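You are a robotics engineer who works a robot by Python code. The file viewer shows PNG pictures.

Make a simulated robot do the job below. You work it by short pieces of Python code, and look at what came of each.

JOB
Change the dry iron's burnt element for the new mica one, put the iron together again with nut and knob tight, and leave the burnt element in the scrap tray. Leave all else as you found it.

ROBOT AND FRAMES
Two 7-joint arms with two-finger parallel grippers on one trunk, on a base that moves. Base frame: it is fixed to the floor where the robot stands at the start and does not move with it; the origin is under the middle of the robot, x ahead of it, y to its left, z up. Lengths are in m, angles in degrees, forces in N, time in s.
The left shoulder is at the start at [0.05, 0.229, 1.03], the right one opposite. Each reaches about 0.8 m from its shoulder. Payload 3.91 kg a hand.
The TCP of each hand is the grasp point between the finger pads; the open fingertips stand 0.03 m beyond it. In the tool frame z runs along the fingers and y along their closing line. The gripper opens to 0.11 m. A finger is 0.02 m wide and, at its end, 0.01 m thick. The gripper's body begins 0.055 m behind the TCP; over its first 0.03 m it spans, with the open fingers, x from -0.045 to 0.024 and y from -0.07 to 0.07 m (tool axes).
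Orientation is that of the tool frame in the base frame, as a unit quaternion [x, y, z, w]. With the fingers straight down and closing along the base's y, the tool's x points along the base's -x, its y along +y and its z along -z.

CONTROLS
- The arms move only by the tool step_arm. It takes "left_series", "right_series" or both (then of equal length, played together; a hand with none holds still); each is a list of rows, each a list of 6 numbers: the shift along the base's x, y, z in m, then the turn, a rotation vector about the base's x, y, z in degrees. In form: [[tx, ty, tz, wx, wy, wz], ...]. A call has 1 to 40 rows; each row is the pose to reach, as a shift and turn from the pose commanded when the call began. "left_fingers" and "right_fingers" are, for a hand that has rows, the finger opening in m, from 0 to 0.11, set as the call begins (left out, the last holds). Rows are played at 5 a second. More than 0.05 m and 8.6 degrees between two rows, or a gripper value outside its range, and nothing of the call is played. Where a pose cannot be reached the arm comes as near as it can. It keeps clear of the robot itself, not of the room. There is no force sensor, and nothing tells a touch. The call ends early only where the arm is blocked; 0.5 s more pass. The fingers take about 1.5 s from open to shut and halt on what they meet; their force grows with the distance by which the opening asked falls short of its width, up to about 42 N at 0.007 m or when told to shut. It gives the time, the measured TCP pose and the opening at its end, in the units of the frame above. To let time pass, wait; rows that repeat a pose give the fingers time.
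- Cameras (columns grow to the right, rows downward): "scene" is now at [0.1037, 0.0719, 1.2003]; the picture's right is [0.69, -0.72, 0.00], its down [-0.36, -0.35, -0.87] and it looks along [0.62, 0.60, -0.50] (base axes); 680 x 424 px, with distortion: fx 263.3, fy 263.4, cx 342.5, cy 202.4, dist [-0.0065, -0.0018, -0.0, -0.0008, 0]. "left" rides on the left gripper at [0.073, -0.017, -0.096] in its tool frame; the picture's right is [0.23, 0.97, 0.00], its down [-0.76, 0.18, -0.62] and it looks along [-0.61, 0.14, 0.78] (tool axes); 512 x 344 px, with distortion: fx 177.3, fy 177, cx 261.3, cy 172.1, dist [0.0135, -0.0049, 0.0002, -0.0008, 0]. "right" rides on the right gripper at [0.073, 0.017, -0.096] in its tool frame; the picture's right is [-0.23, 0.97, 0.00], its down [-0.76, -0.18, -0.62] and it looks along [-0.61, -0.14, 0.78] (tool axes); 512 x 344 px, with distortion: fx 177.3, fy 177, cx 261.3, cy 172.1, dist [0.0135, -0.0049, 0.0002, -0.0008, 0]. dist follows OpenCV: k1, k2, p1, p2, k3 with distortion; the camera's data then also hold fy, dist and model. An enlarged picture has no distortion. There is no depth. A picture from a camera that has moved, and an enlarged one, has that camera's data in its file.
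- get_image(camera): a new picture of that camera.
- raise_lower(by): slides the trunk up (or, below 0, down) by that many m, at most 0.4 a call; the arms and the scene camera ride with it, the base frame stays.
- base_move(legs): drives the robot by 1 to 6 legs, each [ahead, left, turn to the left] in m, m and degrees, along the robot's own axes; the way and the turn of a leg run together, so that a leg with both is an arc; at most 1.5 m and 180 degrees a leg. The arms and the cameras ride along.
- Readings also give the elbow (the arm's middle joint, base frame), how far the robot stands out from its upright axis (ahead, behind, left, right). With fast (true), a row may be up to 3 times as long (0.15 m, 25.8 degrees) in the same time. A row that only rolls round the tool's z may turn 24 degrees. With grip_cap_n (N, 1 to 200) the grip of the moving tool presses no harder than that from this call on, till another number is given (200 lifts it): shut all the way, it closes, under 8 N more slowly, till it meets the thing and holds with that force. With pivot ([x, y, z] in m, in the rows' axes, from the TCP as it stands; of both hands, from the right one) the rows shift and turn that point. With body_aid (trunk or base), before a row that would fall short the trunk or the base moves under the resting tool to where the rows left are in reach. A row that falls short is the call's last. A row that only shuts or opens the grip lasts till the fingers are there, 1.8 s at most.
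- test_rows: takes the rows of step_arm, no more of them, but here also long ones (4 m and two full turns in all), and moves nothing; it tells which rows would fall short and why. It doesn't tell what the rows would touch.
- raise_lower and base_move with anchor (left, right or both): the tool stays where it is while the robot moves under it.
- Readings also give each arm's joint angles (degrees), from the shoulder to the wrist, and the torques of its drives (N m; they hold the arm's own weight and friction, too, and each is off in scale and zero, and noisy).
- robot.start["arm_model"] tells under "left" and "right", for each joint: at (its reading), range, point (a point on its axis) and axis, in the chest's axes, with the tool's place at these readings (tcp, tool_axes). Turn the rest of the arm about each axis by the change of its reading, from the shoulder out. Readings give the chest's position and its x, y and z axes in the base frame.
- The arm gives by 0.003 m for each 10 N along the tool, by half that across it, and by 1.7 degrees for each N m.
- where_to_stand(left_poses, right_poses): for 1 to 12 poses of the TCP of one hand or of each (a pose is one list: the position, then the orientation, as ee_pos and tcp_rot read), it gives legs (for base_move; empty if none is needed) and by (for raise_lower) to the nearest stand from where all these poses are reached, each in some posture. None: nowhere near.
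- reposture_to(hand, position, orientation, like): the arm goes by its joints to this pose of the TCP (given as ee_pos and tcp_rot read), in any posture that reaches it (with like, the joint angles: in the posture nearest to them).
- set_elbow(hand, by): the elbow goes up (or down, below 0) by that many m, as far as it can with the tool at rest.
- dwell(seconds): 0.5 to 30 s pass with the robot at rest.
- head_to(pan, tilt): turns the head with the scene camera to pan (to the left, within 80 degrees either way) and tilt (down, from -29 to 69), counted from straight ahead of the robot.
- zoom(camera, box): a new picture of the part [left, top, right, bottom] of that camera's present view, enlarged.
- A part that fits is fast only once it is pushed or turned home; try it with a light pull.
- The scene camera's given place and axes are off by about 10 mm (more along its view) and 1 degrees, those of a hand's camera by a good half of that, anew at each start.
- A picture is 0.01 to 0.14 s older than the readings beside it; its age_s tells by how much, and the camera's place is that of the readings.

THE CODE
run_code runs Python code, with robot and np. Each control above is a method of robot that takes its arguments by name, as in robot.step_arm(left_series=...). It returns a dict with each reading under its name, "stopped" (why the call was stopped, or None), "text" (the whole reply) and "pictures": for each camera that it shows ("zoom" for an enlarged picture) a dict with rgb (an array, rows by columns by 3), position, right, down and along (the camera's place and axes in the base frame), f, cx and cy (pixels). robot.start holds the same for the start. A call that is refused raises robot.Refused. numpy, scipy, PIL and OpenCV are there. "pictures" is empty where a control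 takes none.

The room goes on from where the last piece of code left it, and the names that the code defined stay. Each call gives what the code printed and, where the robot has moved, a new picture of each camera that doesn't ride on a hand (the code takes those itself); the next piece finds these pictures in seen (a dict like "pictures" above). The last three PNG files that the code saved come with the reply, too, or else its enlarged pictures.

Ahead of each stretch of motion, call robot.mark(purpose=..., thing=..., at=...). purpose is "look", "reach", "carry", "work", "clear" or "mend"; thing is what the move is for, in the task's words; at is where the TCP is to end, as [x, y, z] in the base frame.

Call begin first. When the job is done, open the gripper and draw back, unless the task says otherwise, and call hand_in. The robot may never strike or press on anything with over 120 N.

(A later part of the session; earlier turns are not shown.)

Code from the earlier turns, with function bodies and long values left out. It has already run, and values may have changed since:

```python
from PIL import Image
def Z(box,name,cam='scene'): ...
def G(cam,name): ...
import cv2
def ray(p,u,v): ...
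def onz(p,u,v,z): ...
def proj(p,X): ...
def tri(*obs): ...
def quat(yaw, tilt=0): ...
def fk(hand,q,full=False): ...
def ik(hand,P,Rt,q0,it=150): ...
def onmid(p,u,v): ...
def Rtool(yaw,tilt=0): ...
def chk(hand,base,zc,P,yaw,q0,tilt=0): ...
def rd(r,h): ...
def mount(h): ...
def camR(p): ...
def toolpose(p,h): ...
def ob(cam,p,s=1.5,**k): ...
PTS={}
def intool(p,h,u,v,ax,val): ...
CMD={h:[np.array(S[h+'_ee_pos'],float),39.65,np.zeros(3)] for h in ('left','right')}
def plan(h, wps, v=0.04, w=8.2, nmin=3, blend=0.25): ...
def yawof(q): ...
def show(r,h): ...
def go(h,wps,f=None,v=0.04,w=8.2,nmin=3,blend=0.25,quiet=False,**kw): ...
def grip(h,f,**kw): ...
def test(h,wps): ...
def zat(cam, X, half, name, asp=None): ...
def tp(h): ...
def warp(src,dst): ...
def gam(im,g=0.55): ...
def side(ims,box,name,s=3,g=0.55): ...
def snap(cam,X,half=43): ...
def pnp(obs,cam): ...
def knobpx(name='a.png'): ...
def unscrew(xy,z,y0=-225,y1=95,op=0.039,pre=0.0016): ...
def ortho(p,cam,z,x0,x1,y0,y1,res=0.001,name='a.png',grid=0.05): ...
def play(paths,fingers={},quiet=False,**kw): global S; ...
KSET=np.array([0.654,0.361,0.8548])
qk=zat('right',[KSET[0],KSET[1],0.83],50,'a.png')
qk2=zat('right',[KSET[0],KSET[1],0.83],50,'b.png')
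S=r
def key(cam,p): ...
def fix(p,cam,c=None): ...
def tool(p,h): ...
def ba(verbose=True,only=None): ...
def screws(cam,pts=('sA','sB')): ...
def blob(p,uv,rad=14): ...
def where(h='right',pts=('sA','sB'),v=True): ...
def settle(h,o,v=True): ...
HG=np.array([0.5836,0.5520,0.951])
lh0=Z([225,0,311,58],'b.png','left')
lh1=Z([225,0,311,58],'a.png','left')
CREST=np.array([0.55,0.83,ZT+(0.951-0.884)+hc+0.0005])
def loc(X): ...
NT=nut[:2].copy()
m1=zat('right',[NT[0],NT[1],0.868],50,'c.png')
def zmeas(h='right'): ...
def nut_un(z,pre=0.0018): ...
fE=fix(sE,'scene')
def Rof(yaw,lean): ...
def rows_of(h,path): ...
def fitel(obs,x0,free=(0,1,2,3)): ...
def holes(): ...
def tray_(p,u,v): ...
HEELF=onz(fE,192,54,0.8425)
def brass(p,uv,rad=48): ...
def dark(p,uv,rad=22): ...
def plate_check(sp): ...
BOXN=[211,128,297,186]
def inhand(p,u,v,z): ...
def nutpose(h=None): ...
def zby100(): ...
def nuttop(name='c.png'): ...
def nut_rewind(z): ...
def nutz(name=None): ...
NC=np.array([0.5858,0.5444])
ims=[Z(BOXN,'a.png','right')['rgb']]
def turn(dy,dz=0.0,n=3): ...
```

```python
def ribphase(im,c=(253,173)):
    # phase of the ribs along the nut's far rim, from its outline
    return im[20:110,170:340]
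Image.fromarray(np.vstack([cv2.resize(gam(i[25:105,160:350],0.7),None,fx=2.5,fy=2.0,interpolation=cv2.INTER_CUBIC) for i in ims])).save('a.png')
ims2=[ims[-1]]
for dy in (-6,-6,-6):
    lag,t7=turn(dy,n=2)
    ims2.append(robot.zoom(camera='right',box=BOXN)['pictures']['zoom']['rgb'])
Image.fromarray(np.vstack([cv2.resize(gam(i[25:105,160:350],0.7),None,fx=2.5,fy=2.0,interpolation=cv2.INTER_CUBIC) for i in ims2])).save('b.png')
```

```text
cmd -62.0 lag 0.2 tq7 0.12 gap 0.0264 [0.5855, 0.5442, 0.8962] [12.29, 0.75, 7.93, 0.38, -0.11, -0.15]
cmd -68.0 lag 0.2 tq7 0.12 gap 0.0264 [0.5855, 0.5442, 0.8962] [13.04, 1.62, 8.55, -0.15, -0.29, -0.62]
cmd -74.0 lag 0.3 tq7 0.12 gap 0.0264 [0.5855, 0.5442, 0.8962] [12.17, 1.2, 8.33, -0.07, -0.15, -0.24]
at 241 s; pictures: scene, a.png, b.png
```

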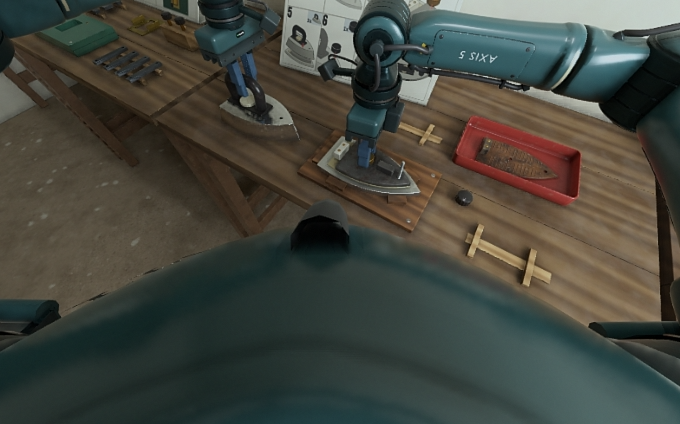

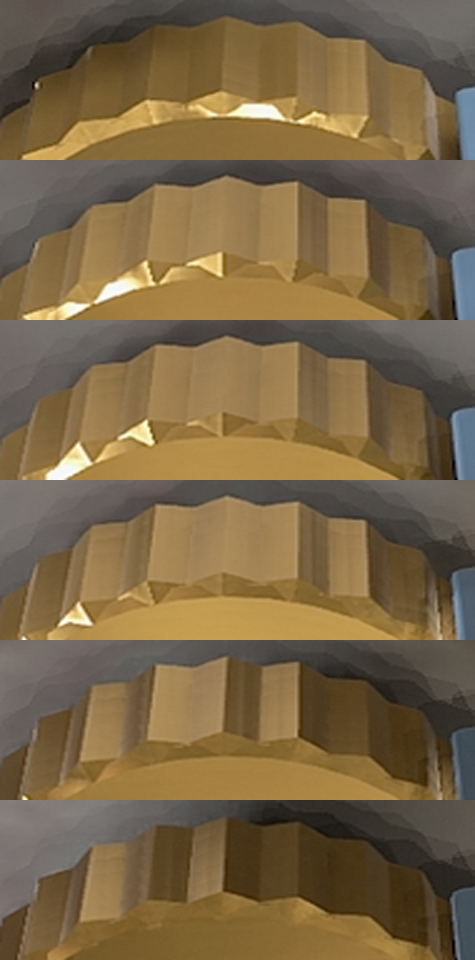

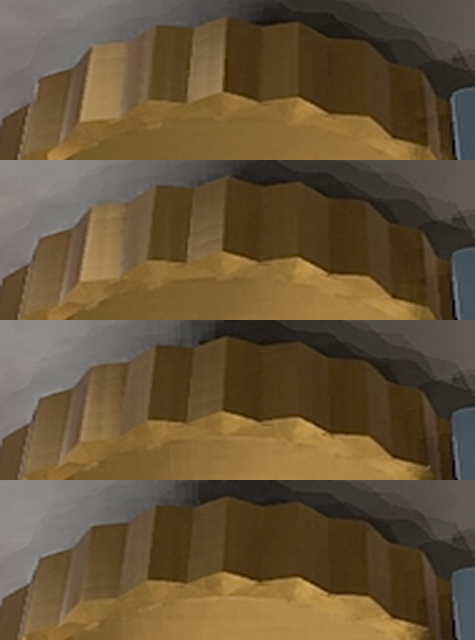

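```python
def ribx(im):
    g=cv2.GaussianBlur(im[25:70,215:290].astype(float),(0,0),0.8); s=(g[...,0]-g[...,2])/(g.sum(-1)/3+10); top=(s>0.45).argmax(0).astype(float)
    top=cv2.GaussianBlur(top[None],(0,0),1.5)[0]; return 215+int(np.argmin(top[8:-8]))+8
ims3=[ims2[-1]]; print([ribx(i) for i in ims+ims2])
for dy in (-20,)*7:
    lag,t7=turn(dy,n=3)
    ims3.append(robot.zoom(camera='right',box=BOXN)['pictures']['zoom']['rgb']); rx=ribx(ims3[-1]); print('rib',rx)
    if t7>0.3 or lag>0.7 or abs(rx-ribx(ims3[0]))>4: break
Image.fromarray(np.vstack([cv2.resize(gam(i[25:105,160:350],0.7),None,fx=2.5,fy=1.5,interpolation=cv2.INTER_CUBIC) for i in ims3])).save('b.png')
zat('scene',[0.585,0.535,0.87],57,'c.png');
```

```text
[250, 251, 250, 251, 251, 251, 251, 252, 251, 251]
cmd -94.0 lag 0.4 tq7 0.13 gap 0.0264 [0.5854, 0.5442, 0.8961] [13.27, 1.88, 8.75, -0.27, -0.12, -0.2]
rib 251
cmd -114.0 lag 0.4 tq7 0.22 gap 0.0264 [0.5856, 0.5443, 0.8961] [12.67, 1.3, 8.38, 0.03, -0.2, -0.24]
rib 251
cmd -134.0 lag 0.3 tq7 0.34 gap 0.0264 [0.5855, 0.5443, 0.8961] [11.67, 1.17, 8.12, 0.86, 0.46, -0.06]
rib 251
at 244 s; pictures: scene, b.png, c.png
```

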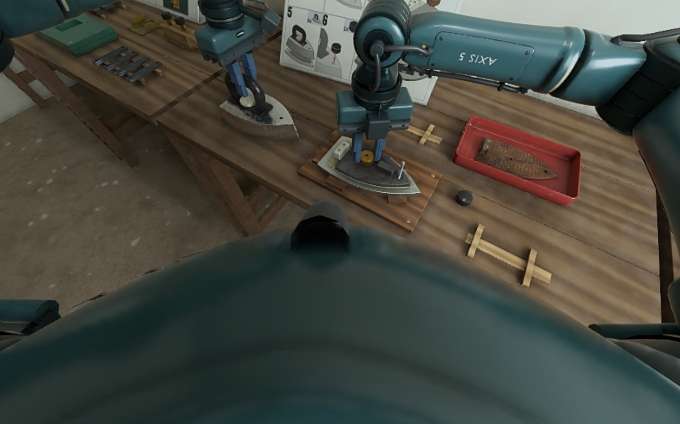

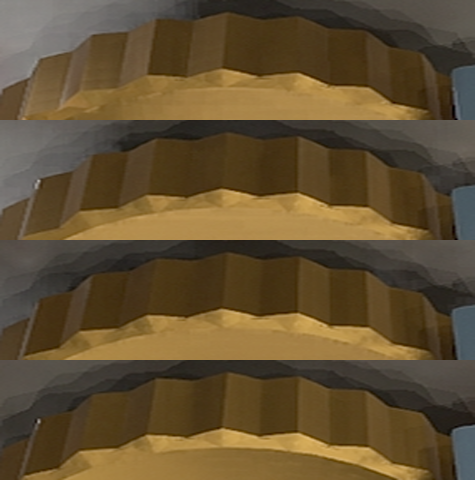

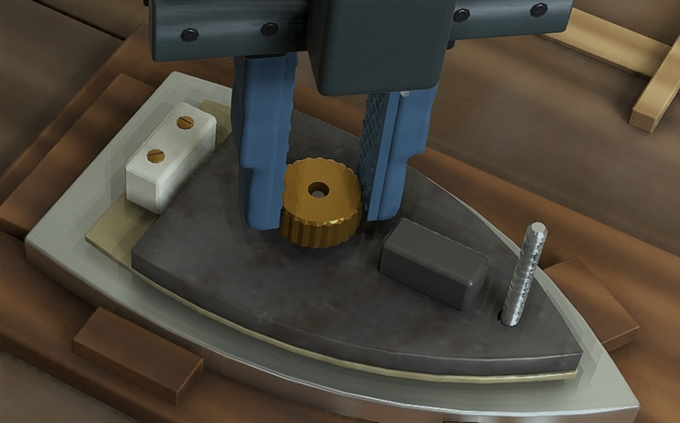

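```python
for dy in (-10,)*8:
    lag,t7=turn(dy,n=2)
    ims3.append(robot.zoom(camera='right',box=BOXN)['pictures']['zoom']['rgb']); rx=ribx(ims3[-1]); print('rib',rx)
    if t7>0.85 or lag>1.8 or abs(rx-251)>4: break
Image.fromarray(np.vstack([cv2.resize(gam(i[25:105,160:350],0.7),None,fx=2.5,fy=1.5,interpolation=cv2.INTER_CUBIC) for i in ims3[3:]])).save('b.png')
zat('scene',[0.585,0.535,0.87],57,'c.png');
```

```text
cmd -144.0 lag 0.3 tq7 0.3 gap 0.0264 [0.5854, 0.5443, 0.8961] [12.34, 0.41, 8.27, 0.55, 0.5, 0.13]
rib 252
cmd -154.0 lag 0.2 tq7 0.3 gap 0.0264 [0.5854, 0.5444, 0.896] [12.65, 0.73, 8.5, 0.68, 0.56, 0.0]
rib 251
cmd -164.0 lag 0.4 tq7 0.35 gap 0.0264 [0.5853, 0.5445, 0.896] [12.42, 1.06, 8.23, 0.87, 0.66, -0.02]
rib 251
cmd -174.0 lag 0.4 tq7 0.37 gap 0.0265 [0.5852, 0.5446, 0.896] [12.57, 0.95, 7.76, 0.66, 0.58, 0.08]
rib 249
cmd -184.0 lag 0.3 tq7 0.41 gap 0.0265 [0.585, 0.5446, 0.896] [12.0, 0.66, 8.29, 0.63, 0.55, 0.07]
rib 248
cmd -194.0 lag 0.2 tq7 0.19 gap 0.0268 [0.5833, 0.5452, 0.897] [12.22, 2.49, 7.74, 0.43, 0.1, 0.4]
rib 256
at 248 s; pictures: scene, b.png, c.png
```

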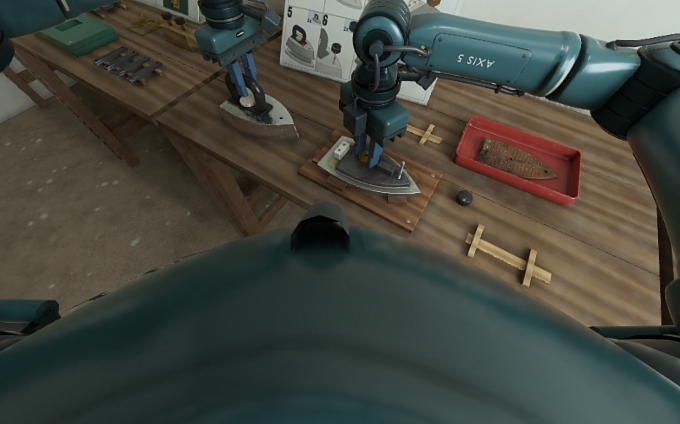

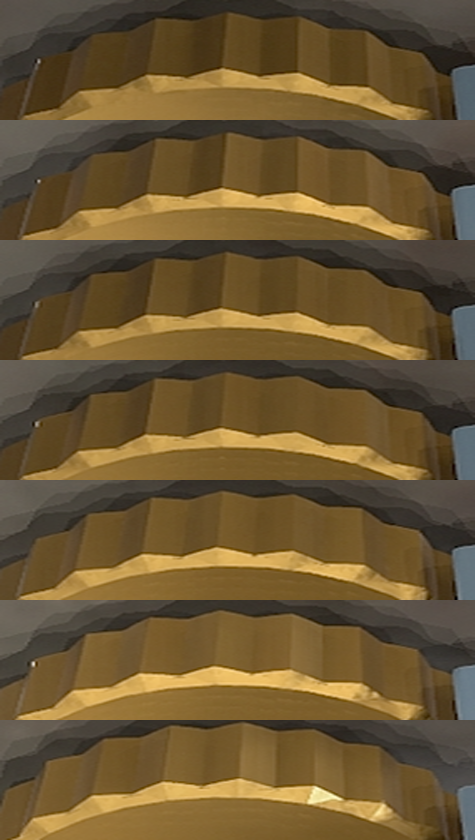

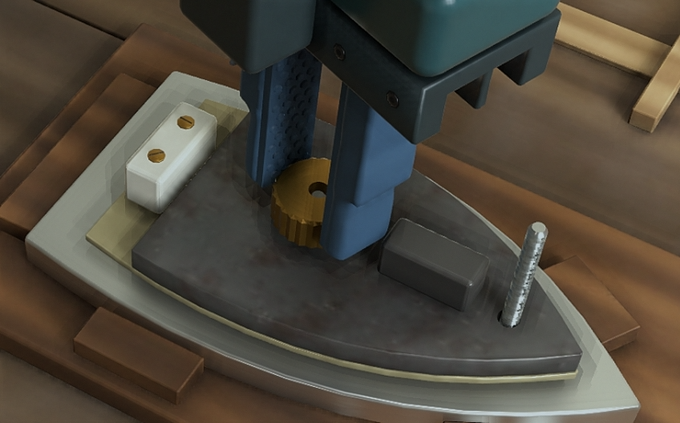

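```python
def nutview():
    return robot.zoom(camera='scene',box=[312,128,426,199])['pictures']['zoom']
sv=[nutview()]; u=proj(fix(sv[0],'scene'),[0.585,0.5445,0.867]).astype(int); ims4=[ims3[-1]]
for dy in (-6,)*4:
    lag,t7=turn(dy,n=2)
    sv.append(nutview()); ims4.append(robot.zoom(camera='right',box=BOXN)['pictures']['zoom']['rgb']); print('rib',ribx(ims4[-1]))
side([s['rgb'] for s in sv],(u[0]-50,u[1]-55,u[0]+20,u[1]+50),'a.png',s=3.5,g=0.6)
Image.fromarray(np.vstack([cv2.resize(gam(i[20:105,160:350],0.7),None,fx=2.5,fy=1.5,interpolation=cv2.INTER_CUBIC) for i in ims4])).save('b.png')
```

```text
cmd -200.0 lag 0.1 tq7 0.13 gap 0.0267 [0.584, 0.5452, 0.8974] [12.76, 1.46, 6.77, 0.23, 0.23, 0.62]
rib 248
cmd -206.0 lag -0.0 tq7 -0.05 gap 0.0265 [0.5844, 0.5452, 0.8974] [12.57, 1.14, 7.93, 0.76, 0.41, 0.45]
rib 265
cmd -212.0 lag 0.4 tq7 0.26 gap 0.0264 [0.5838, 0.5455, 0.8974] [12.72, 2.88, 8.14, 0.09, 0.1, 0.54]
rib 254
cmd -218.0 lag 1.0 tq7 0.44 gap 0.0265 [0.5838, 0.5455, 0.8974] [11.81, 1.33, 7.67, 0.58, 0.42, 0.31]
rib 248
at 251 s; pictures: scene, a.png, b.png
```

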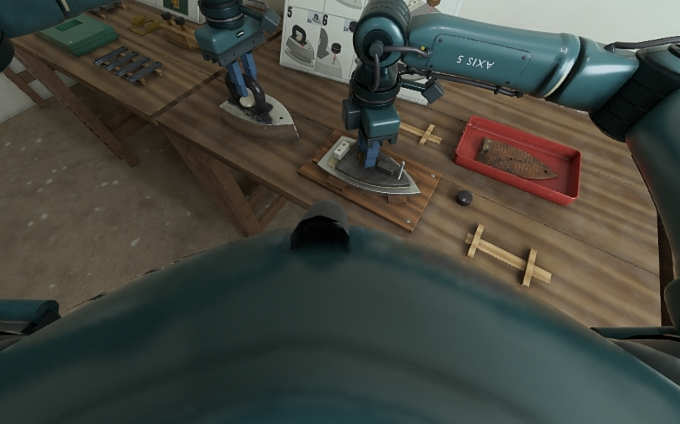

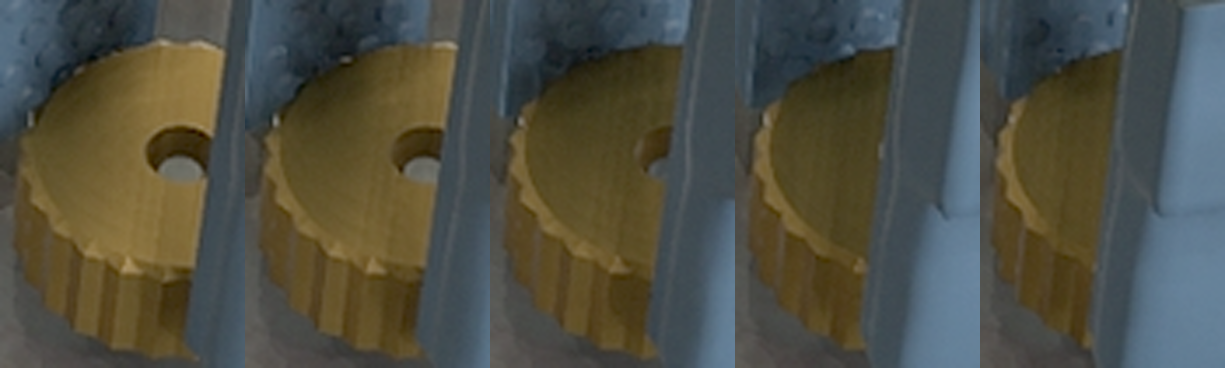

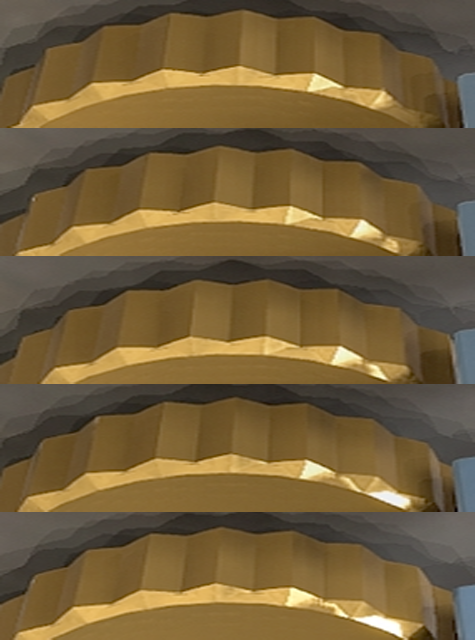

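```python
for dy in (-4,-4,-3):
    lag,t7=turn(dy,n=3)
    ims4.append(robot.zoom(camera='right',box=BOXN)['pictures']['zoom']['rgb']); rx=ribx(ims4[-1]); print('rib',rx)
    if t7<0.3: break
Image.fromarray(np.vstack([cv2.resize(gam(i[20:105,160:350],0.7),None,fx=2.5,fy=1.5,interpolation=cv2.INTER_CUBIC) for i in ims4[4:]])).save('b.png')
mT=zat('right',[NT[0],NT[1],0.868],50,'c.png')
def bore(p,uv): return cv2.resize(gam(p['rgb'][uv[1]-30:uv[1]+30,uv[0]-30:uv[0]+30],0.5),None,fx=6,fy=6,interpolation=cv2.INTER_CUBIC)
print(m1['f'],mT['f'])
```

```text
cmd -222.0 lag 0.7 tq7 0.41 gap 0.0265 [0.5841, 0.5455, 0.8974] [11.88, 2.46, 7.47, 1.05, 0.37, 0.36]
rib 244
cmd -226.0 lag 0.7 tq7 0.25 gap 0.0271 [0.584, 0.5456, 0.8974] [12.63, 1.98, 7.95, 0.87, 0.4, 0.35]
rib 239
909.4 908.7
at 252 s; pictures: scene, b.png, c.png
```

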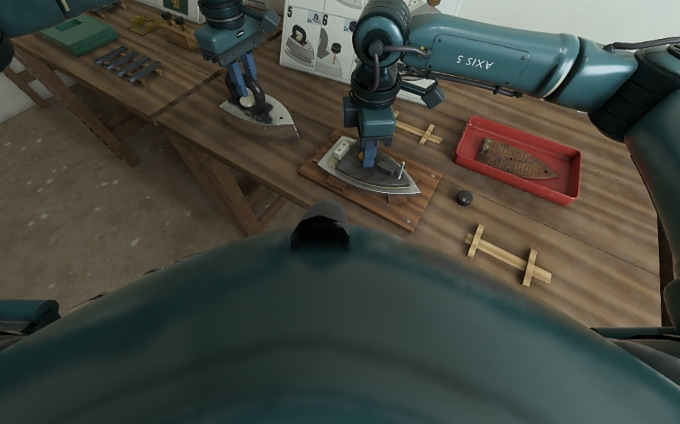

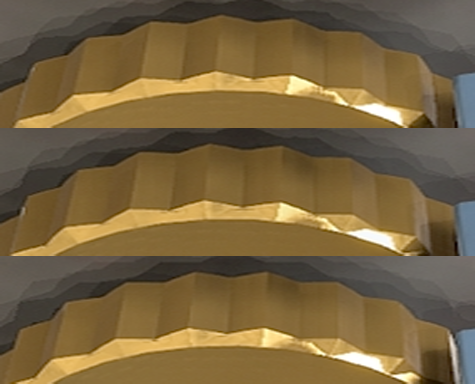

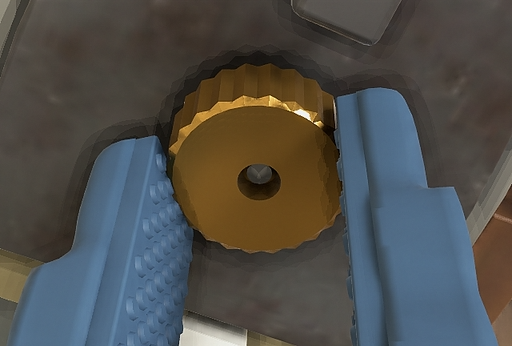

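```python
Image.fromarray(np.hstack([bore(m1,(251,180)),bore(mT,(259,181))])).save('a.png')
for p,uv in ((m1,(251.5,181)),(mT,(259,181.5))): print(inhand(p,*uv,0.026))
```

```text
[0.0004 0.0001 0.026 ]
[ 0.0004 -0.0003  0.026 ]
at 252 s; pictures: a.png
```

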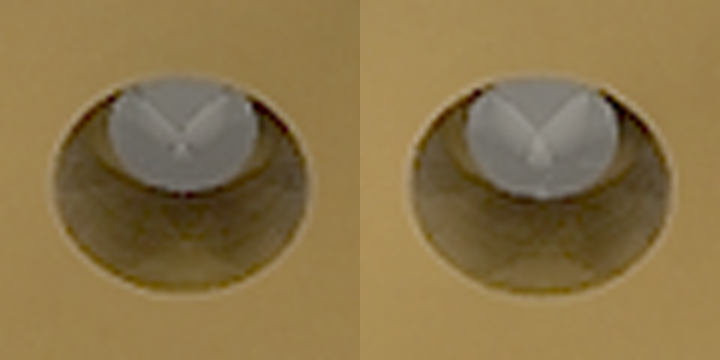

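```python
robot.mark(purpose='clear',thing='nut',at=[NC[0],NC[1],0.95])
grip('right',0.044,quiet=True)
robot.mark(purpose='reach',thing='knob',at=[0.653,0.361,0.852])
go('right',[((NC[0],NC[1],0.95),-222),((0.64,0.385,0.955),-60),((0.654,0.361,0.935),70)],v=0.03,w=16,blend=0.3,fast=True)
where('scene'); sNutDone=zat('scene',[0.588,0.525,0.86],62,'a.png')
robot.mark(purpose='carry',thing='cover (on to the iron)',at=HG.tolist())
go('left',[((CREST[0],CREST[1],1.035),None),((HG[0]-0.002,HG[1]+0.012,1.035),None),((HG[0],HG[1],1.015),None)],v=0.035,blend=0.25)
lh2=Z([225,0,311,58],'b.png','left')
cv2_=Z([295,70,445,205],'c.png')
```

```text
right t 257.9 stop None pos [0.6531, 0.3607, 0.9347] err mm [-0.9 -0.3 -0.3] yaw 70.0 cmd 70.0 z-axis [ 0.001 -0.002 -1.   ] gap 0.0436
   q [77.9, 60.9, -71.2, 124.6, -90.2, 100.3, -147.6] tq [9.56, 1.39, 7.01, 0.09, -0.06, -0.09, -0.05] chest z 1.1012
scene corr [ 0.1 -0.   0. ] [-0.01 -0.01 -0.01] [ 0.1 -0.  -0.   0. ]
left t 261.0 stop None pos [0.5836, 0.5514, 1.0157] err mm [ 0.  -0.6  0.7] yaw 98.4 cmd 98.4 z-axis [-0.     0.003 -1.   ] gap 0.0217
   q [110.5, 5.3, -96.7, 81.9, 110.8, -88.5, 133.9] tq [15.17, 2.03, 6.9, -2.2, -0.13, 0.05, -0.11] chest z 1.1003
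at 261 s; pictures: scene, a.png, b.png, c.png
```

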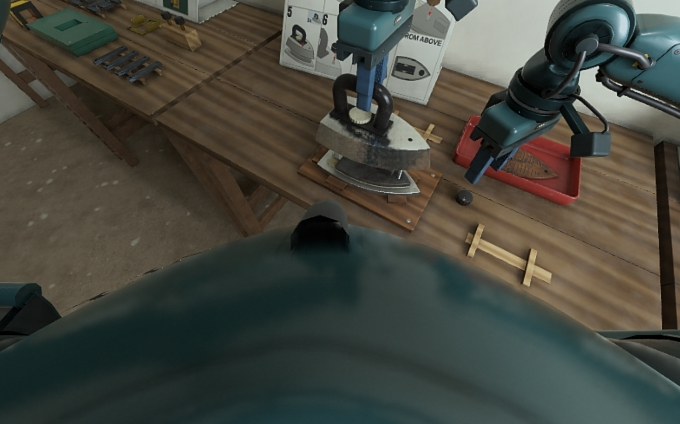

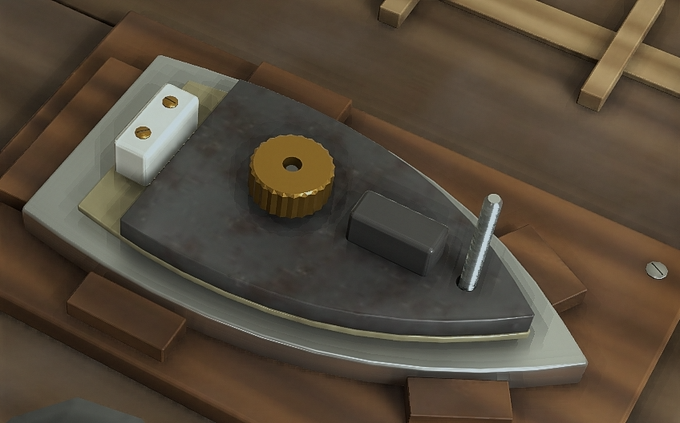

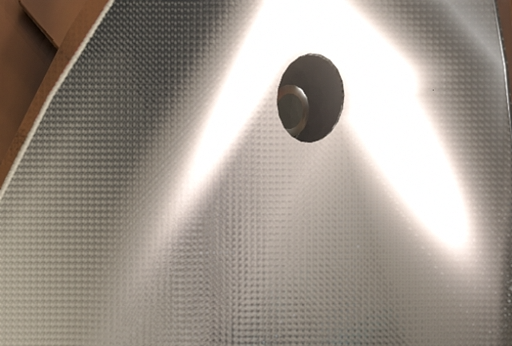

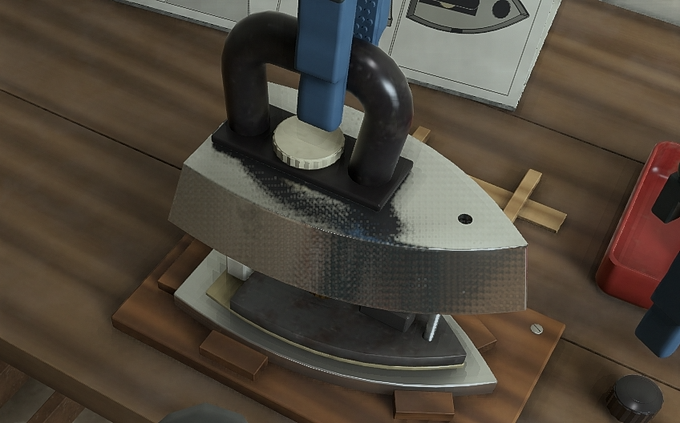

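```python
f=fix(sNutDone,'scene')
s2n=onz(f,494.5,198,0.8975); s1n=onz(f,292.5,164,0.8722); print('stud2',s2n,'nut',s1n,'yaw',np.degrees(np.arctan2((s2n-s1n)[0],(s1n-s2n)[1])))
print('sole tip',onz(f,587,362,0.8425),'before',onz(fE,607,347,0.8425),'heel far',onz(f,158,55,0.8425),HEELF)
def hole_off(p,uv_h,uv_s,zs=0.8975):
    fl=fix(p,'left'); P,Rt=tool(p,'left'); zh=P[2]-(0.950-0.884)
    a=onz(fl,*uv_h,zh); b=onz(fl,*uv_s,zs); print('hole',a,'stud',b,'stud-hole mm',((b-a)[:2]*1000).round(2)); return (b-a)[:2]
hole_off(lh0,(312,98),(315.5,93)); hole_off(lh1,(311.5,98.5),(310,102)); d=hole_off(lh2,(310,98),(288,109))
```

```text
stud2 [0.5954 0.4753 0.8975] nut [0.5853 0.5445 0.8722] yaw 8.29960180571531
sole tip [0.6025 0.4292 0.8425] before [0.602  0.4295 0.8425] heel far [0.6199 0.6333 0.8425] [0.6186 0.6329 0.8425]
hole [0.5942 0.4759 0.8838] stud [0.5947 0.4762 0.8975] stud-hole mm [0.47 0.29]
hole [0.5955 0.476  0.9068] stud [0.5951 0.4759 0.8975] stud-hole mm [-0.41 -0.17]
hole [0.5945 0.4763 0.9474] stud [0.5946 0.4759 0.8975] stud-hole mm [ 0.09 -0.46]
at 261 s; pictures: none, as the robot has not moved
```

```python
HC=CMD['left'][0]+[0.0002,-0.0003,0]
go('left',[(np.r_[HC[:2],0.971],None)],v=0.012)
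lh3=Z([225,0,311,58],'b.png','left')
Z([300,105,440,205],'c.png');
```

```text
left t 262.7 stop None pos [0.5837, 0.5523, 0.9715] err mm [-0.1  0.6  0.5] yaw 98.4 cmd 98.4 z-axis [ 0.001  0.002 -1.   ] gap 0.0217
   q [106.7, 5.5, -99.8, 84.2, 107.3, -84.0, 135.2] tq [15.53, 1.32, 7.01, -1.57, -0.19, 0.09, -0.05] chest z 1.1001
at 263 s; pictures: scene, b.png, c.png
```

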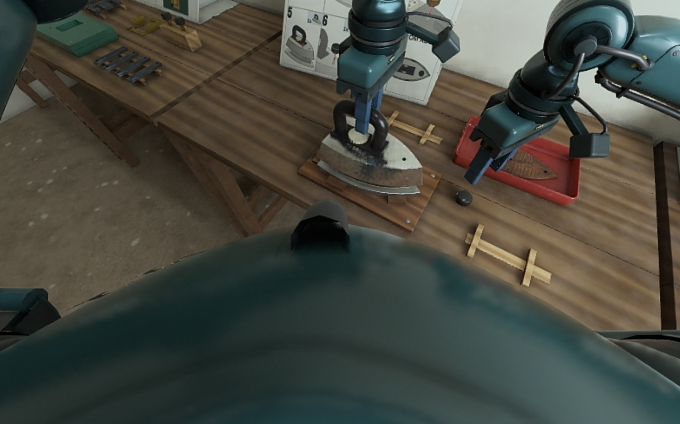

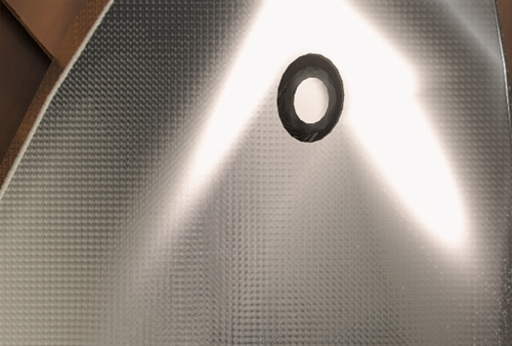

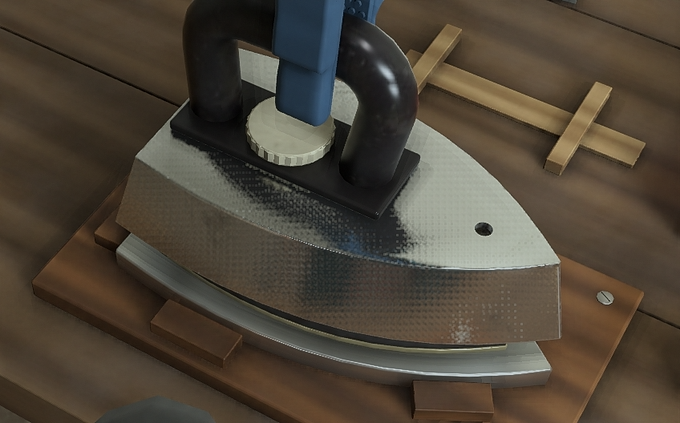

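```python
hole_off(lh3,(310,98),(311,100))
go('left',[(np.r_[HC[:2]+[-0.0002,0],0.9497],None)],v=0.007)
lh4=Z([225,0,311,58],'b.png','left')
cv_s2=Z([300,110,440,210],'c.png');
```

```text
hole [0.5947 0.4756 0.9051] stud [0.5941 0.4753 0.8975] stud-hole mm [-0.52 -0.3 ]
left t 263.8 stop None pos [0.5833, 0.5514, 0.9516] err mm [-0.3 -0.3  1.9] yaw 98.4 cmd 98.4 z-axis [-0.     0.003 -1.   ] gap 0.0217
   q [104.7, 5.4, -100.9, 84.8, 105.5, -82.3, 135.7] tq [14.21, 0.84, 5.74, -1.58, -0.23, 0.04, -0.01] chest z 1.1002
at 264 s; pictures: scene, b.png, c.png
```

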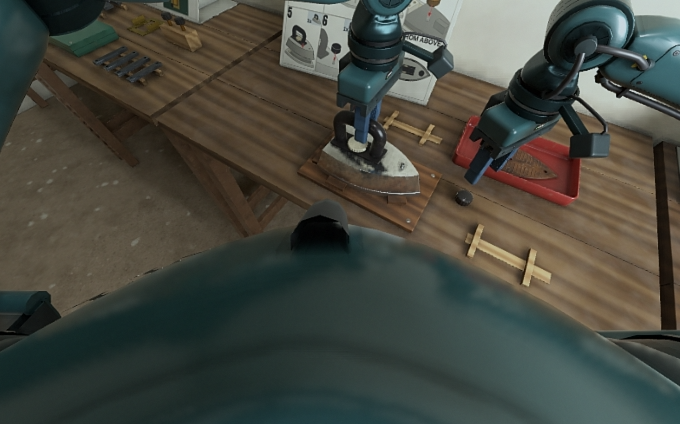

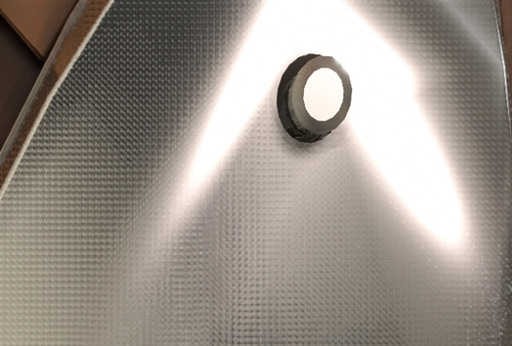

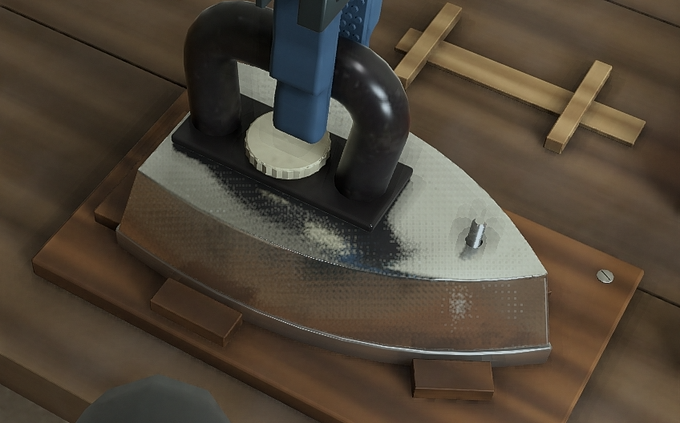

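```python
robot.mark(purpose='clear',thing='cover',at=[0.47,0.76,1.06])
grip('left',0.06,quiet=True)
robot.mark(purpose='reach',thing='knob (left hand draws back from the cover)',at=KSET.tolist())
pL=plan('left',[((HC[0],HC[1],1.03),None),((0.47,0.76,1.06),85)],v=0.035,blend=0.4)
pR=plan('right',[((KSET[0],KSET[1],0.8548),70)],v=0.012)
play({'left':pL,'right':pR})
k5=Z(BOXN,'a.png','right'); print(qk['f'],k5['f'])
Image.fromarray(np.hstack([warp(qk2,k5),k5['rgb']])).save('a.png')
where('scene'); cv_s3=zat('scene',[0.587,0.53,0.87],68,'b.png')
f=fix(cv_s3,'scene'); print({n:proj(f,PTS[n]).round(1) for n in('ctip','cheel','hbF','stud2','dial')})
```

```text
left t 267.6 stop None pos [0.4681, 0.7602, 1.0605] err mm [-1.9  0.2  0.5] yaw 85.4 cmd 85.0 z-axis [ 0.003 -0.003 -1.   ] gap 0.0598
   q [113.2, 38.7, -95.8, 90.0, 108.1, -98.6, 97.3] tq [14.36, -1.71, 5.94, -1.47, -0.09, 0.0, -0.01] chest z 1.1005
right t 267.6 stop None pos [0.6534, 0.3613, 0.8551] err mm [-0.6  0.3  0.3] yaw 69.8 cmd 70.0 z-axis [ 0.001 -0.002 -1.   ] gap 0.0436
   q [72.7, 61.4, -81.4, 123.5, -100.5, 89.2, -148.5] tq [9.12, 2.94, 7.25, 0.79, 0.0, -0.13, -0.12] chest z 1.1005
908.7 1055.8
scene corr [ 0.1 -0.   0. ] [-0.01 -0.01 -0.01] [ 0.  -0.1 -0.   0.1]
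{'ctip': array([567.7, 288.1]), 'cheel': array([ 86.9, 165.5]), 'hbF': array([361.3, 231.8]), 'stud2': array([489.2, 224. ]), 'dial': array([262.7, 129.4])}
at 268 s; pictures: scene, a.png, b.png
```

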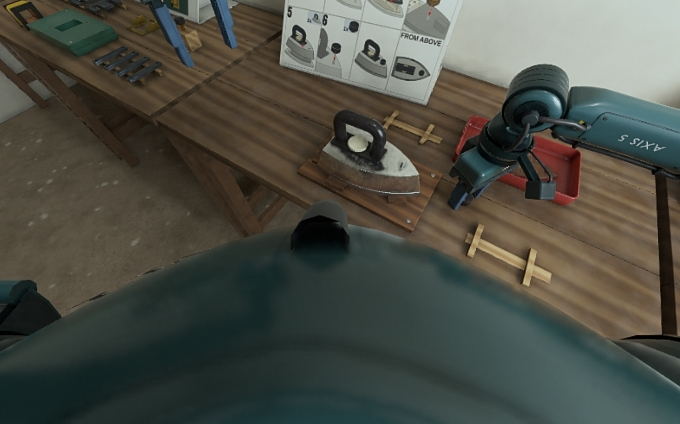

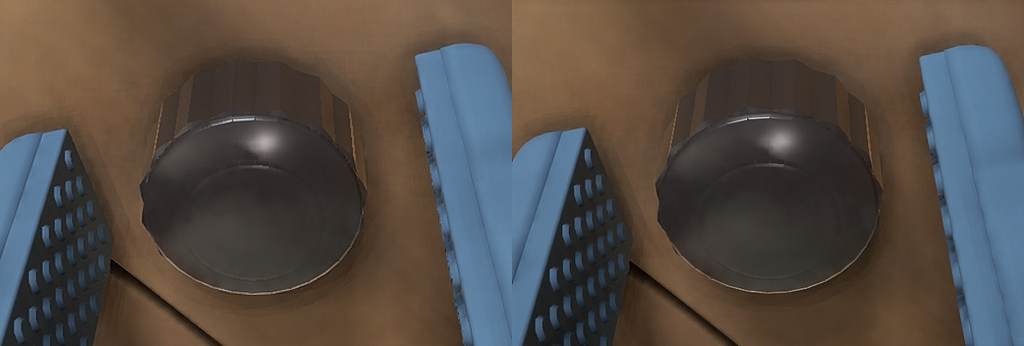

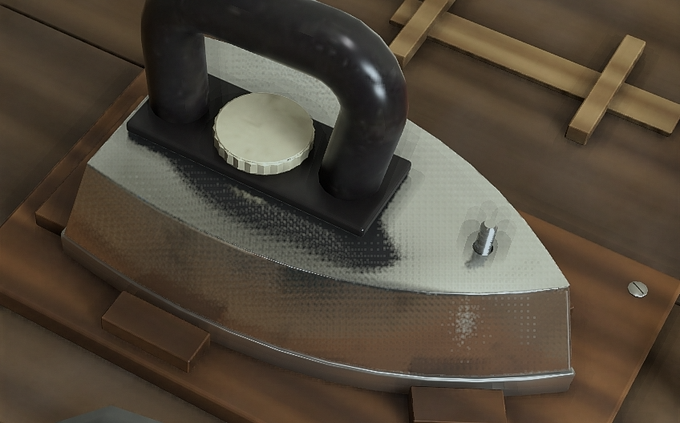

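```python
grip('right',0.0)
k6=Z(BOXN,'a.png','right')
ST2=onz(f,489.5,223.5,0.8975); print(ST2)
robot.mark(purpose='carry',thing='knob (on to the long stud)',at=[0.5954,0.4753,0.924])
go('right',[((KSET[0],KSET[1],0.955),72),((0.598,0.470,0.962),93),((0.5957,0.4752,0.9405),95)],v=0.03,blend=0.3)
Pn=where('right')
k7=Z(BOXN,'b.png','right'); Ph,Rh=tool(k7,'right')
print(proj(fix(k7,'right'),[*ST2[:2],0.884]),proj(fix(k7,'right'),Ph+Rh@[0,0,0.0150]))
where('scene'); k8=zat('scene',[0.595,0.475,0.905],57,'c.png')
```

```text
right t 268.3 stop None pos [0.6534, 0.3613, 0.8551] err mm [-0.6  0.3  0.3] yaw 69.8 cmd 70.0 z-axis [ 0.001 -0.002 -1.   ] gap 0.0268
   q [72.7, 61.4, -81.4, 123.5, -100.5, 89.2, -148.5] tq [9.18, 2.66, 7.43, 0.71, -0.02, -0.1, -0.1] chest z 1.1005
[0.5953 0.4755 0.8975]
right t 270.8 stop None pos [0.5935, 0.4753, 0.9407] err mm [-2.2  0.1  0.2] yaw 94.9 cmd 95.0 z-axis [-0.002  0.007 -1.   ] gap 0.0268
   q [84.5, 36.4, -78.2, 114.2, -90.7, 99.3, -157.9] tq [11.83, 1.11, 7.53, 0.13, 0.1, 0.01, -0.13] chest z 1.1007
TCP by marks [0.5932 0.4748 0.9406] minus cmd [-2.5 -0.4  0.1] res [-0.1  0.5  0.4 -0.4] yaw 94.76 [-0.0019  0.0039]
[247.574   66.7547] [254.4602 218.4791]
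scene corr [0. 0. 0.] [ 0. -0.  0.] [-0. -0.  0.  0.]
at 271 s; pictures: scene, a.png, b.png, c.png
```

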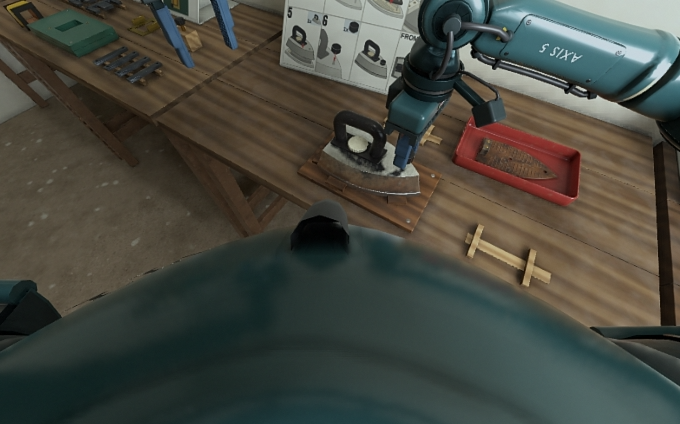

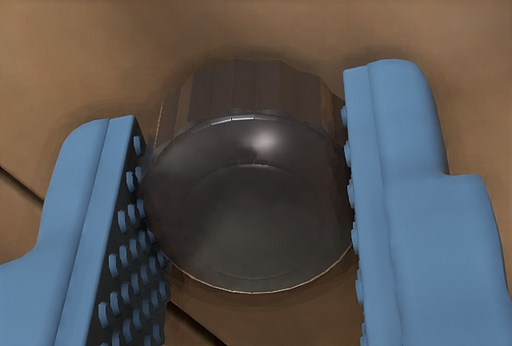

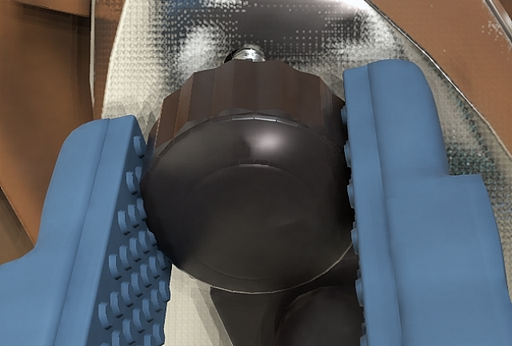

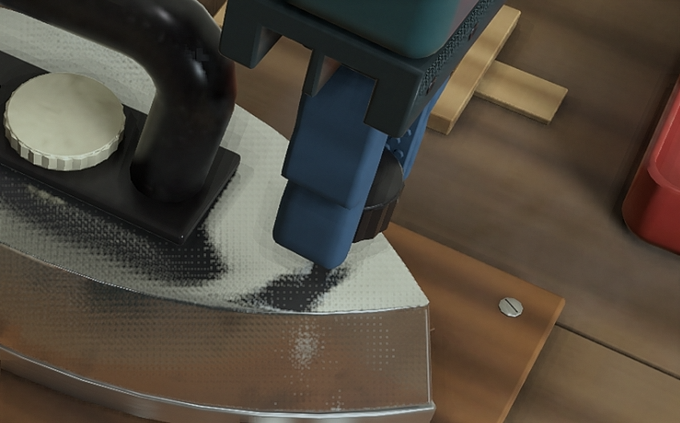

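```python
KH=inhand(k7,251,222,0.0147); Xk=Ph+Rh@(KH+[0,0,0.0216]); print(KH,Xk)
d=ST2-Xk; KC=CMD['right'][0]+[d[0]+0.0001,d[1],0]; print(KC)
go('right',[(KC-[0,0,0.003],None),(np.r_[KC[:2],0.9285],None)],v=0.003)
Pn=where('right'); k7=Z(BOXN,'b.png','right')
```

```text
[-0.0002 -0.0005  0.0147] [0.5937 0.4752 0.9043]
[0.5974 0.4755 0.9405]
right t 272.3 stop None pos [0.5952, 0.4742, 0.9287] err mm [-2.2 -1.3  0.2] yaw 94.6 cmd 95.0 z-axis [ 0.    -0.003 -1.   ] gap 0.0268
   q [83.3, 36.5, -79.1, 113.8, -92.1, 98.5, -158.3] tq [11.78, 1.14, 7.83, 0.13, -0.15, -0.11, -0.07] chest z 1.1006
TCP by marks [0.5953 0.4751 0.9292] minus cmd [-2.1 -0.4  0.7] res [ 0.5  0.6 -0.5 -0.3] yaw 94.65 [-0.0014  0.001 ]
at 272 s; pictures: scene, b.png
```

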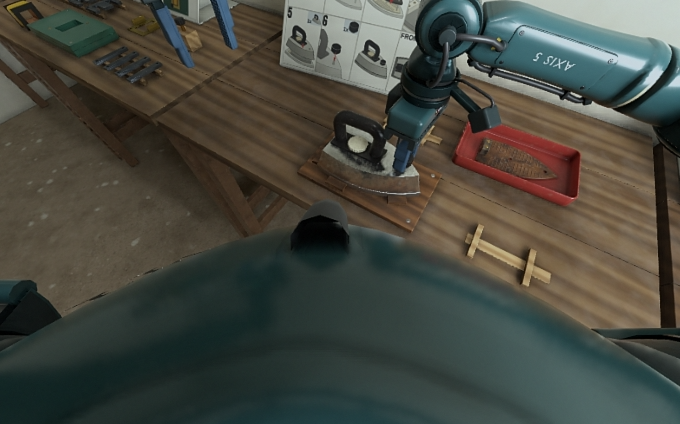

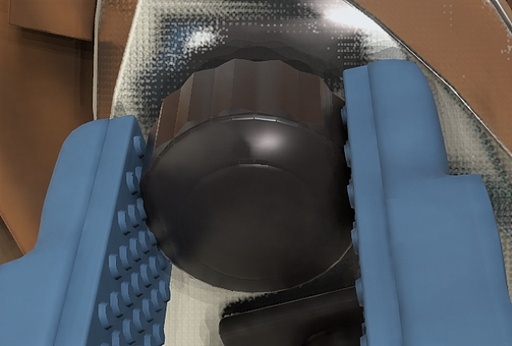

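```python
KC2=np.array([0.5968,0.4755])
go('right',[(np.r_[KC2,0.9226],None)],v=0.003); a=where('right')
robot.mark(purpose='work',thing='knob (screw on)',at=[KC2[0],KC2[1],0.921])
KC2=np.array([0.5960,0.4755])
go('right',[(np.r_[KC2,0.9222],-225)],w=18,fast=True); b=where('right'); print('descent',(a[2]-b[2])*1000)
k9=Z(BOXN,'b.png','right')
def knob_rewind(z):
    grip('right',0.039,quiet=True)
    go('right',[((KC2[0],KC2[1],z),95)],w=23,fast=True,quiet=True)
    grip('right',0.0,quiet=True); return where('right')
```

```text
right t 273.3 stop None pos [0.5951, 0.4759, 0.9247] err mm [-1.7  0.4  2.1] yaw 94.6 cmd 95.0 z-axis [ 0.    -0.003 -1.   ] gap 0.0268
   q [82.8, 36.5, -79.5, 113.9, -92.8, 98.0, -158.4] tq [10.64, 1.34, 6.6, 0.44, -0.21, -0.16, -0.05] chest z 1.1007
TCP by marks [0.595  0.4755 0.9242] minus cmd [-1.8 -0.   1.6] res [ 0.1  0.   0.  -0.2] yaw 94.65 [-0.0012 -0.0022]
right t 277.7 stop None pos [0.5946, 0.4752, 0.9225] err mm [-1.4 -0.3  0.3] yaw 134.6 cmd 135.0 z-axis [ 0.003  0.001 -1.   ] gap 0.0268
   q [80.5, 36.2, -77.1, 114.0, -94.2, 99.7, 161.8] tq [10.12, 1.03, 6.55, 0.51, 0.01, 0.01, -0.08] chest z 1.1031
TCP by marks [0.5948 0.4753 0.9232] minus cmd [-1.2 -0.2  1. ] res [ 0.7 -1.  -0.5  0.9] yaw 134.66 [ 0.0026 -0.0014]
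descent 1.0739111666850931
at 278 s; pictures: scene, b.png
```

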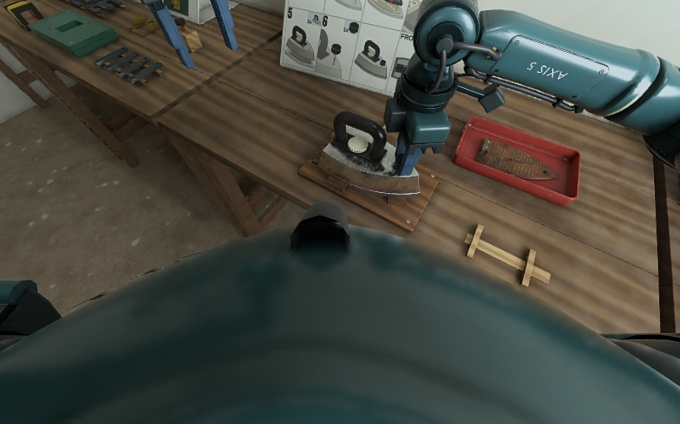

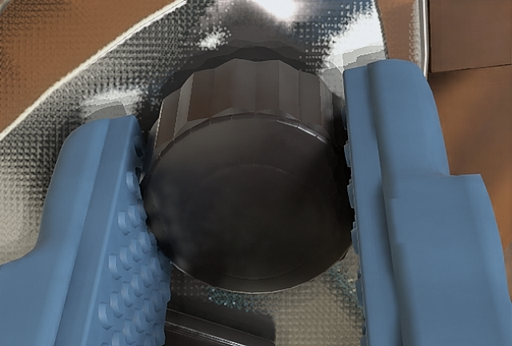

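```python
for z in (0.9225,0.9222,0.9220):
    a=knob_rewind(z)
    go('right',[(np.r_[KC2,z-0.001],-225)],w=22,fast=True); b=where('right'); print('descent',round((a[2]-b[2])*1000,2))
    if S['right_joint torques'][6]>0.2: break
k9=Z(BOXN,'b.png','right')
where('scene'); k8=zat('scene',[0.595,0.475,0.905],57,'c.png')
```

```text
TCP by marks [0.5948 0.4758 0.9228] minus cmd [-1.2  0.3  0.3] res [-0.   0.3  0.1 -0.4] yaw 94.64 [ 0.0001 -0.0028]
right t 286.8 stop None pos [0.5944, 0.4759, 0.9204] err mm [-1.6  0.4 -1.1] yaw 134.6 cmd 135.0 z-axis [-0.003 -0.001 -1.   ] gap 0.0265
   q [79.6, 35.9, -76.3, 113.8, -94.6, 100.3, 161.6] tq [10.83, 1.26, 7.85, 0.49, -0.09, -0.07, -0.09] chest z 1.103
TCP by marks [0.5947 0.4756 0.9217] minus cmd [-1.3  0.1  0.2] res [ 1.1 -1.9 -0.8  1.7] yaw 134.87 [-0.0014 -0.0027]
descent 1.07
TCP by marks [0.595  0.4751 0.9228] minus cmd [-1.  -0.4  0.6] res [ 0.5  0.2 -0.  -0.1] yaw 94.74 [-0.0033  0.0022]
right t 295.4 stop None pos [0.5952, 0.4754, 0.9228] err mm [-0.8 -0.1  1.6] yaw 134.8 cmd 135.0 z-axis [-0.003  0.003 -1.   ] gap 0.0267
   q [80.3, 36.2, -76.5, 113.9, -93.9, 100.0, 161.4] tq [10.97, 1.07, 7.64, 0.44, -0.01, -0.09, -0.12] chest z 1.1002
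TCP by marks [0.5947 0.475  0.9219] minus cmd [-1.3 -0.5  0.7] res [ 0.1 -0.5 -0.5  0.6] yaw 134.85 [-0.0007 -0.0003]
descent 0.91
TCP by marks [0.5949 0.4758 0.9229] minus cmd [-1.1  0.3  0.9] res [ 0.4  0.3 -0.1  0. ] yaw 94.62 [-0.0031 -0.0003]
right t 303.9 stop None pos [0.5957, 0.4745, 0.9212] err mm [-0.3 -1.   0.2] yaw 134.7 cmd 135.0 z-axis [-0.005 -0.002 -1.   ] gap 0.0268
   q [79.0, 36.0, -76.7, 113.8, -95.2, 99.8, 161.3] tq [11.24, 1.46, 7.67, 0.59, -0.05, 0.09, -0.04] chest z 1.1081
TCP by marks [0.5945 0.4754 0.9223] minus cmd [-1.5 -0.1  1.3] res [ 0.  -0.8  0.1  0.8] yaw 134.82 [-0.0033 -0.0012]
descent 0.55
scene corr [ 0.1 -0.   0. ] [-0.   -0.01 -0.01] [ 0.1 -0.1 -0.   0.1]
at 304 s; pictures: scene, b.png, c.png
```

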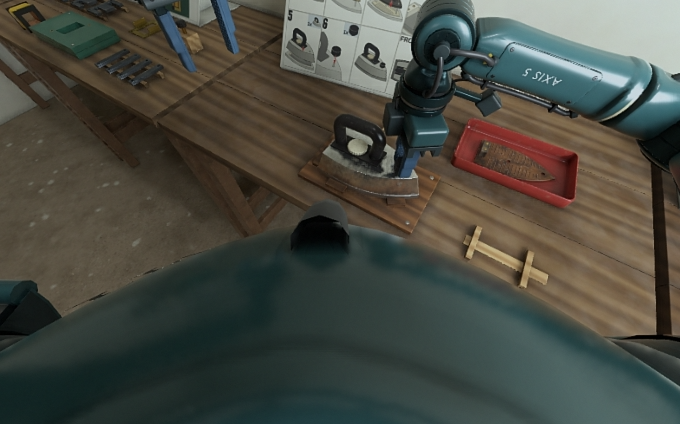

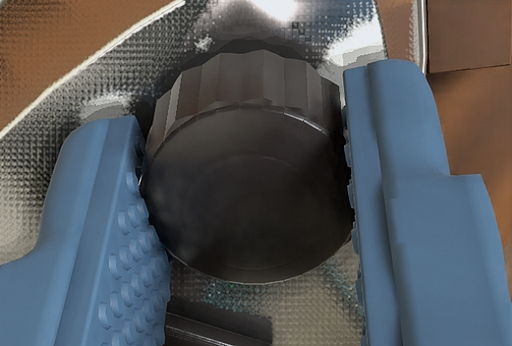

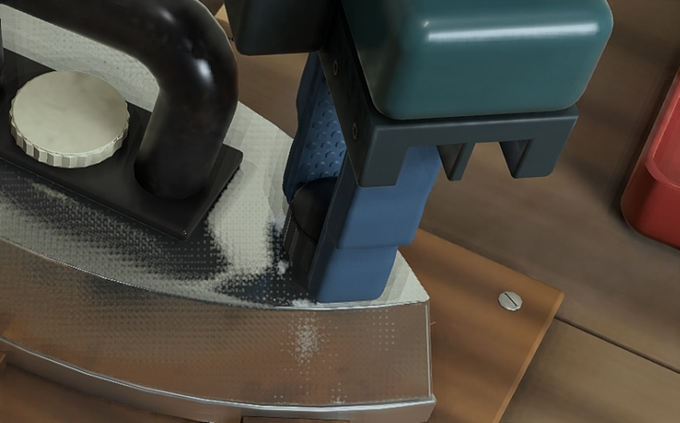

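```python
a=knob_rewind(0.9212)
robot.mark(purpose='work',thing='knob (tighten)',at=[KC2[0],KC2[1],0.921])
kims=[robot.zoom(camera='right',box=BOXN)['pictures']['zoom']['rgb']]
def kshot(): kims.append(robot.zoom(camera='right',box=BOXN)['pictures']['zoom']['rgb'])
lag,t7=turn(-120,dz=-0.0003,n=15); kshot()
for dy in (-40,-30,-30,-20,-20,-20,-15,-15):
    if t7>0.33: break
    lag,t7=turn(dy,n=3); kshot()
Image.fromarray(np.vstack([cv2.resize(gam(i[40:130,150:350],0.5),None,fx=2.5,fy=1.2,interpolation=cv2.INTER_CUBIC) for i in kims])).save('b.png')
k8=zat('scene',[0.595,0.475,0.905],57,'c.png')
```

```text
TCP by marks [0.5947 0.4749 0.9217] minus cmd [-1.3 -0.6  0.5] res [ 0.3  0.4 -0.4 -0.3] yaw 94.91 [-0.0003 -0.0032]
cmd -25.0 lag -0.2 tq7 -0.08 gap 0.0265 [0.5958, 0.4736, 0.9227] [11.12, 1.06, 7.83, 0.46, 0.02, -0.07]
cmd -65.0 lag 0.3 tq7 0.09 gap 0.0265 [0.596, 0.4737, 0.9226] [11.08, 1.6, 7.67, 0.58, 0.06, -0.27]
cmd -95.0 lag -0.1 tq7 0.14 gap 0.0265 [0.5962, 0.4738, 0.9226] [11.64, 1.09, 7.49, 0.2, -0.09, 0.09]
cmd -125.0 lag 0.2 tq7 0.19 gap 0.0265 [0.5963, 0.4752, 0.9209] [10.81, 1.04, 7.87, 1.03, 0.64, 0.05]
cmd -145.0 lag 0.0 tq7 0.25 gap 0.0265 [0.5963, 0.4751, 0.9209] [11.16, 0.7, 7.09, 0.83, 0.69, 0.18]
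cmd -165.0 lag 0.4 tq7 0.36 gap 0.0265 [0.5958, 0.4748, 0.9209] [10.66, 1.16, 7.69, 0.82, 0.66, 0.04]
at 317 s; pictures: scene, b.png, c.png
```

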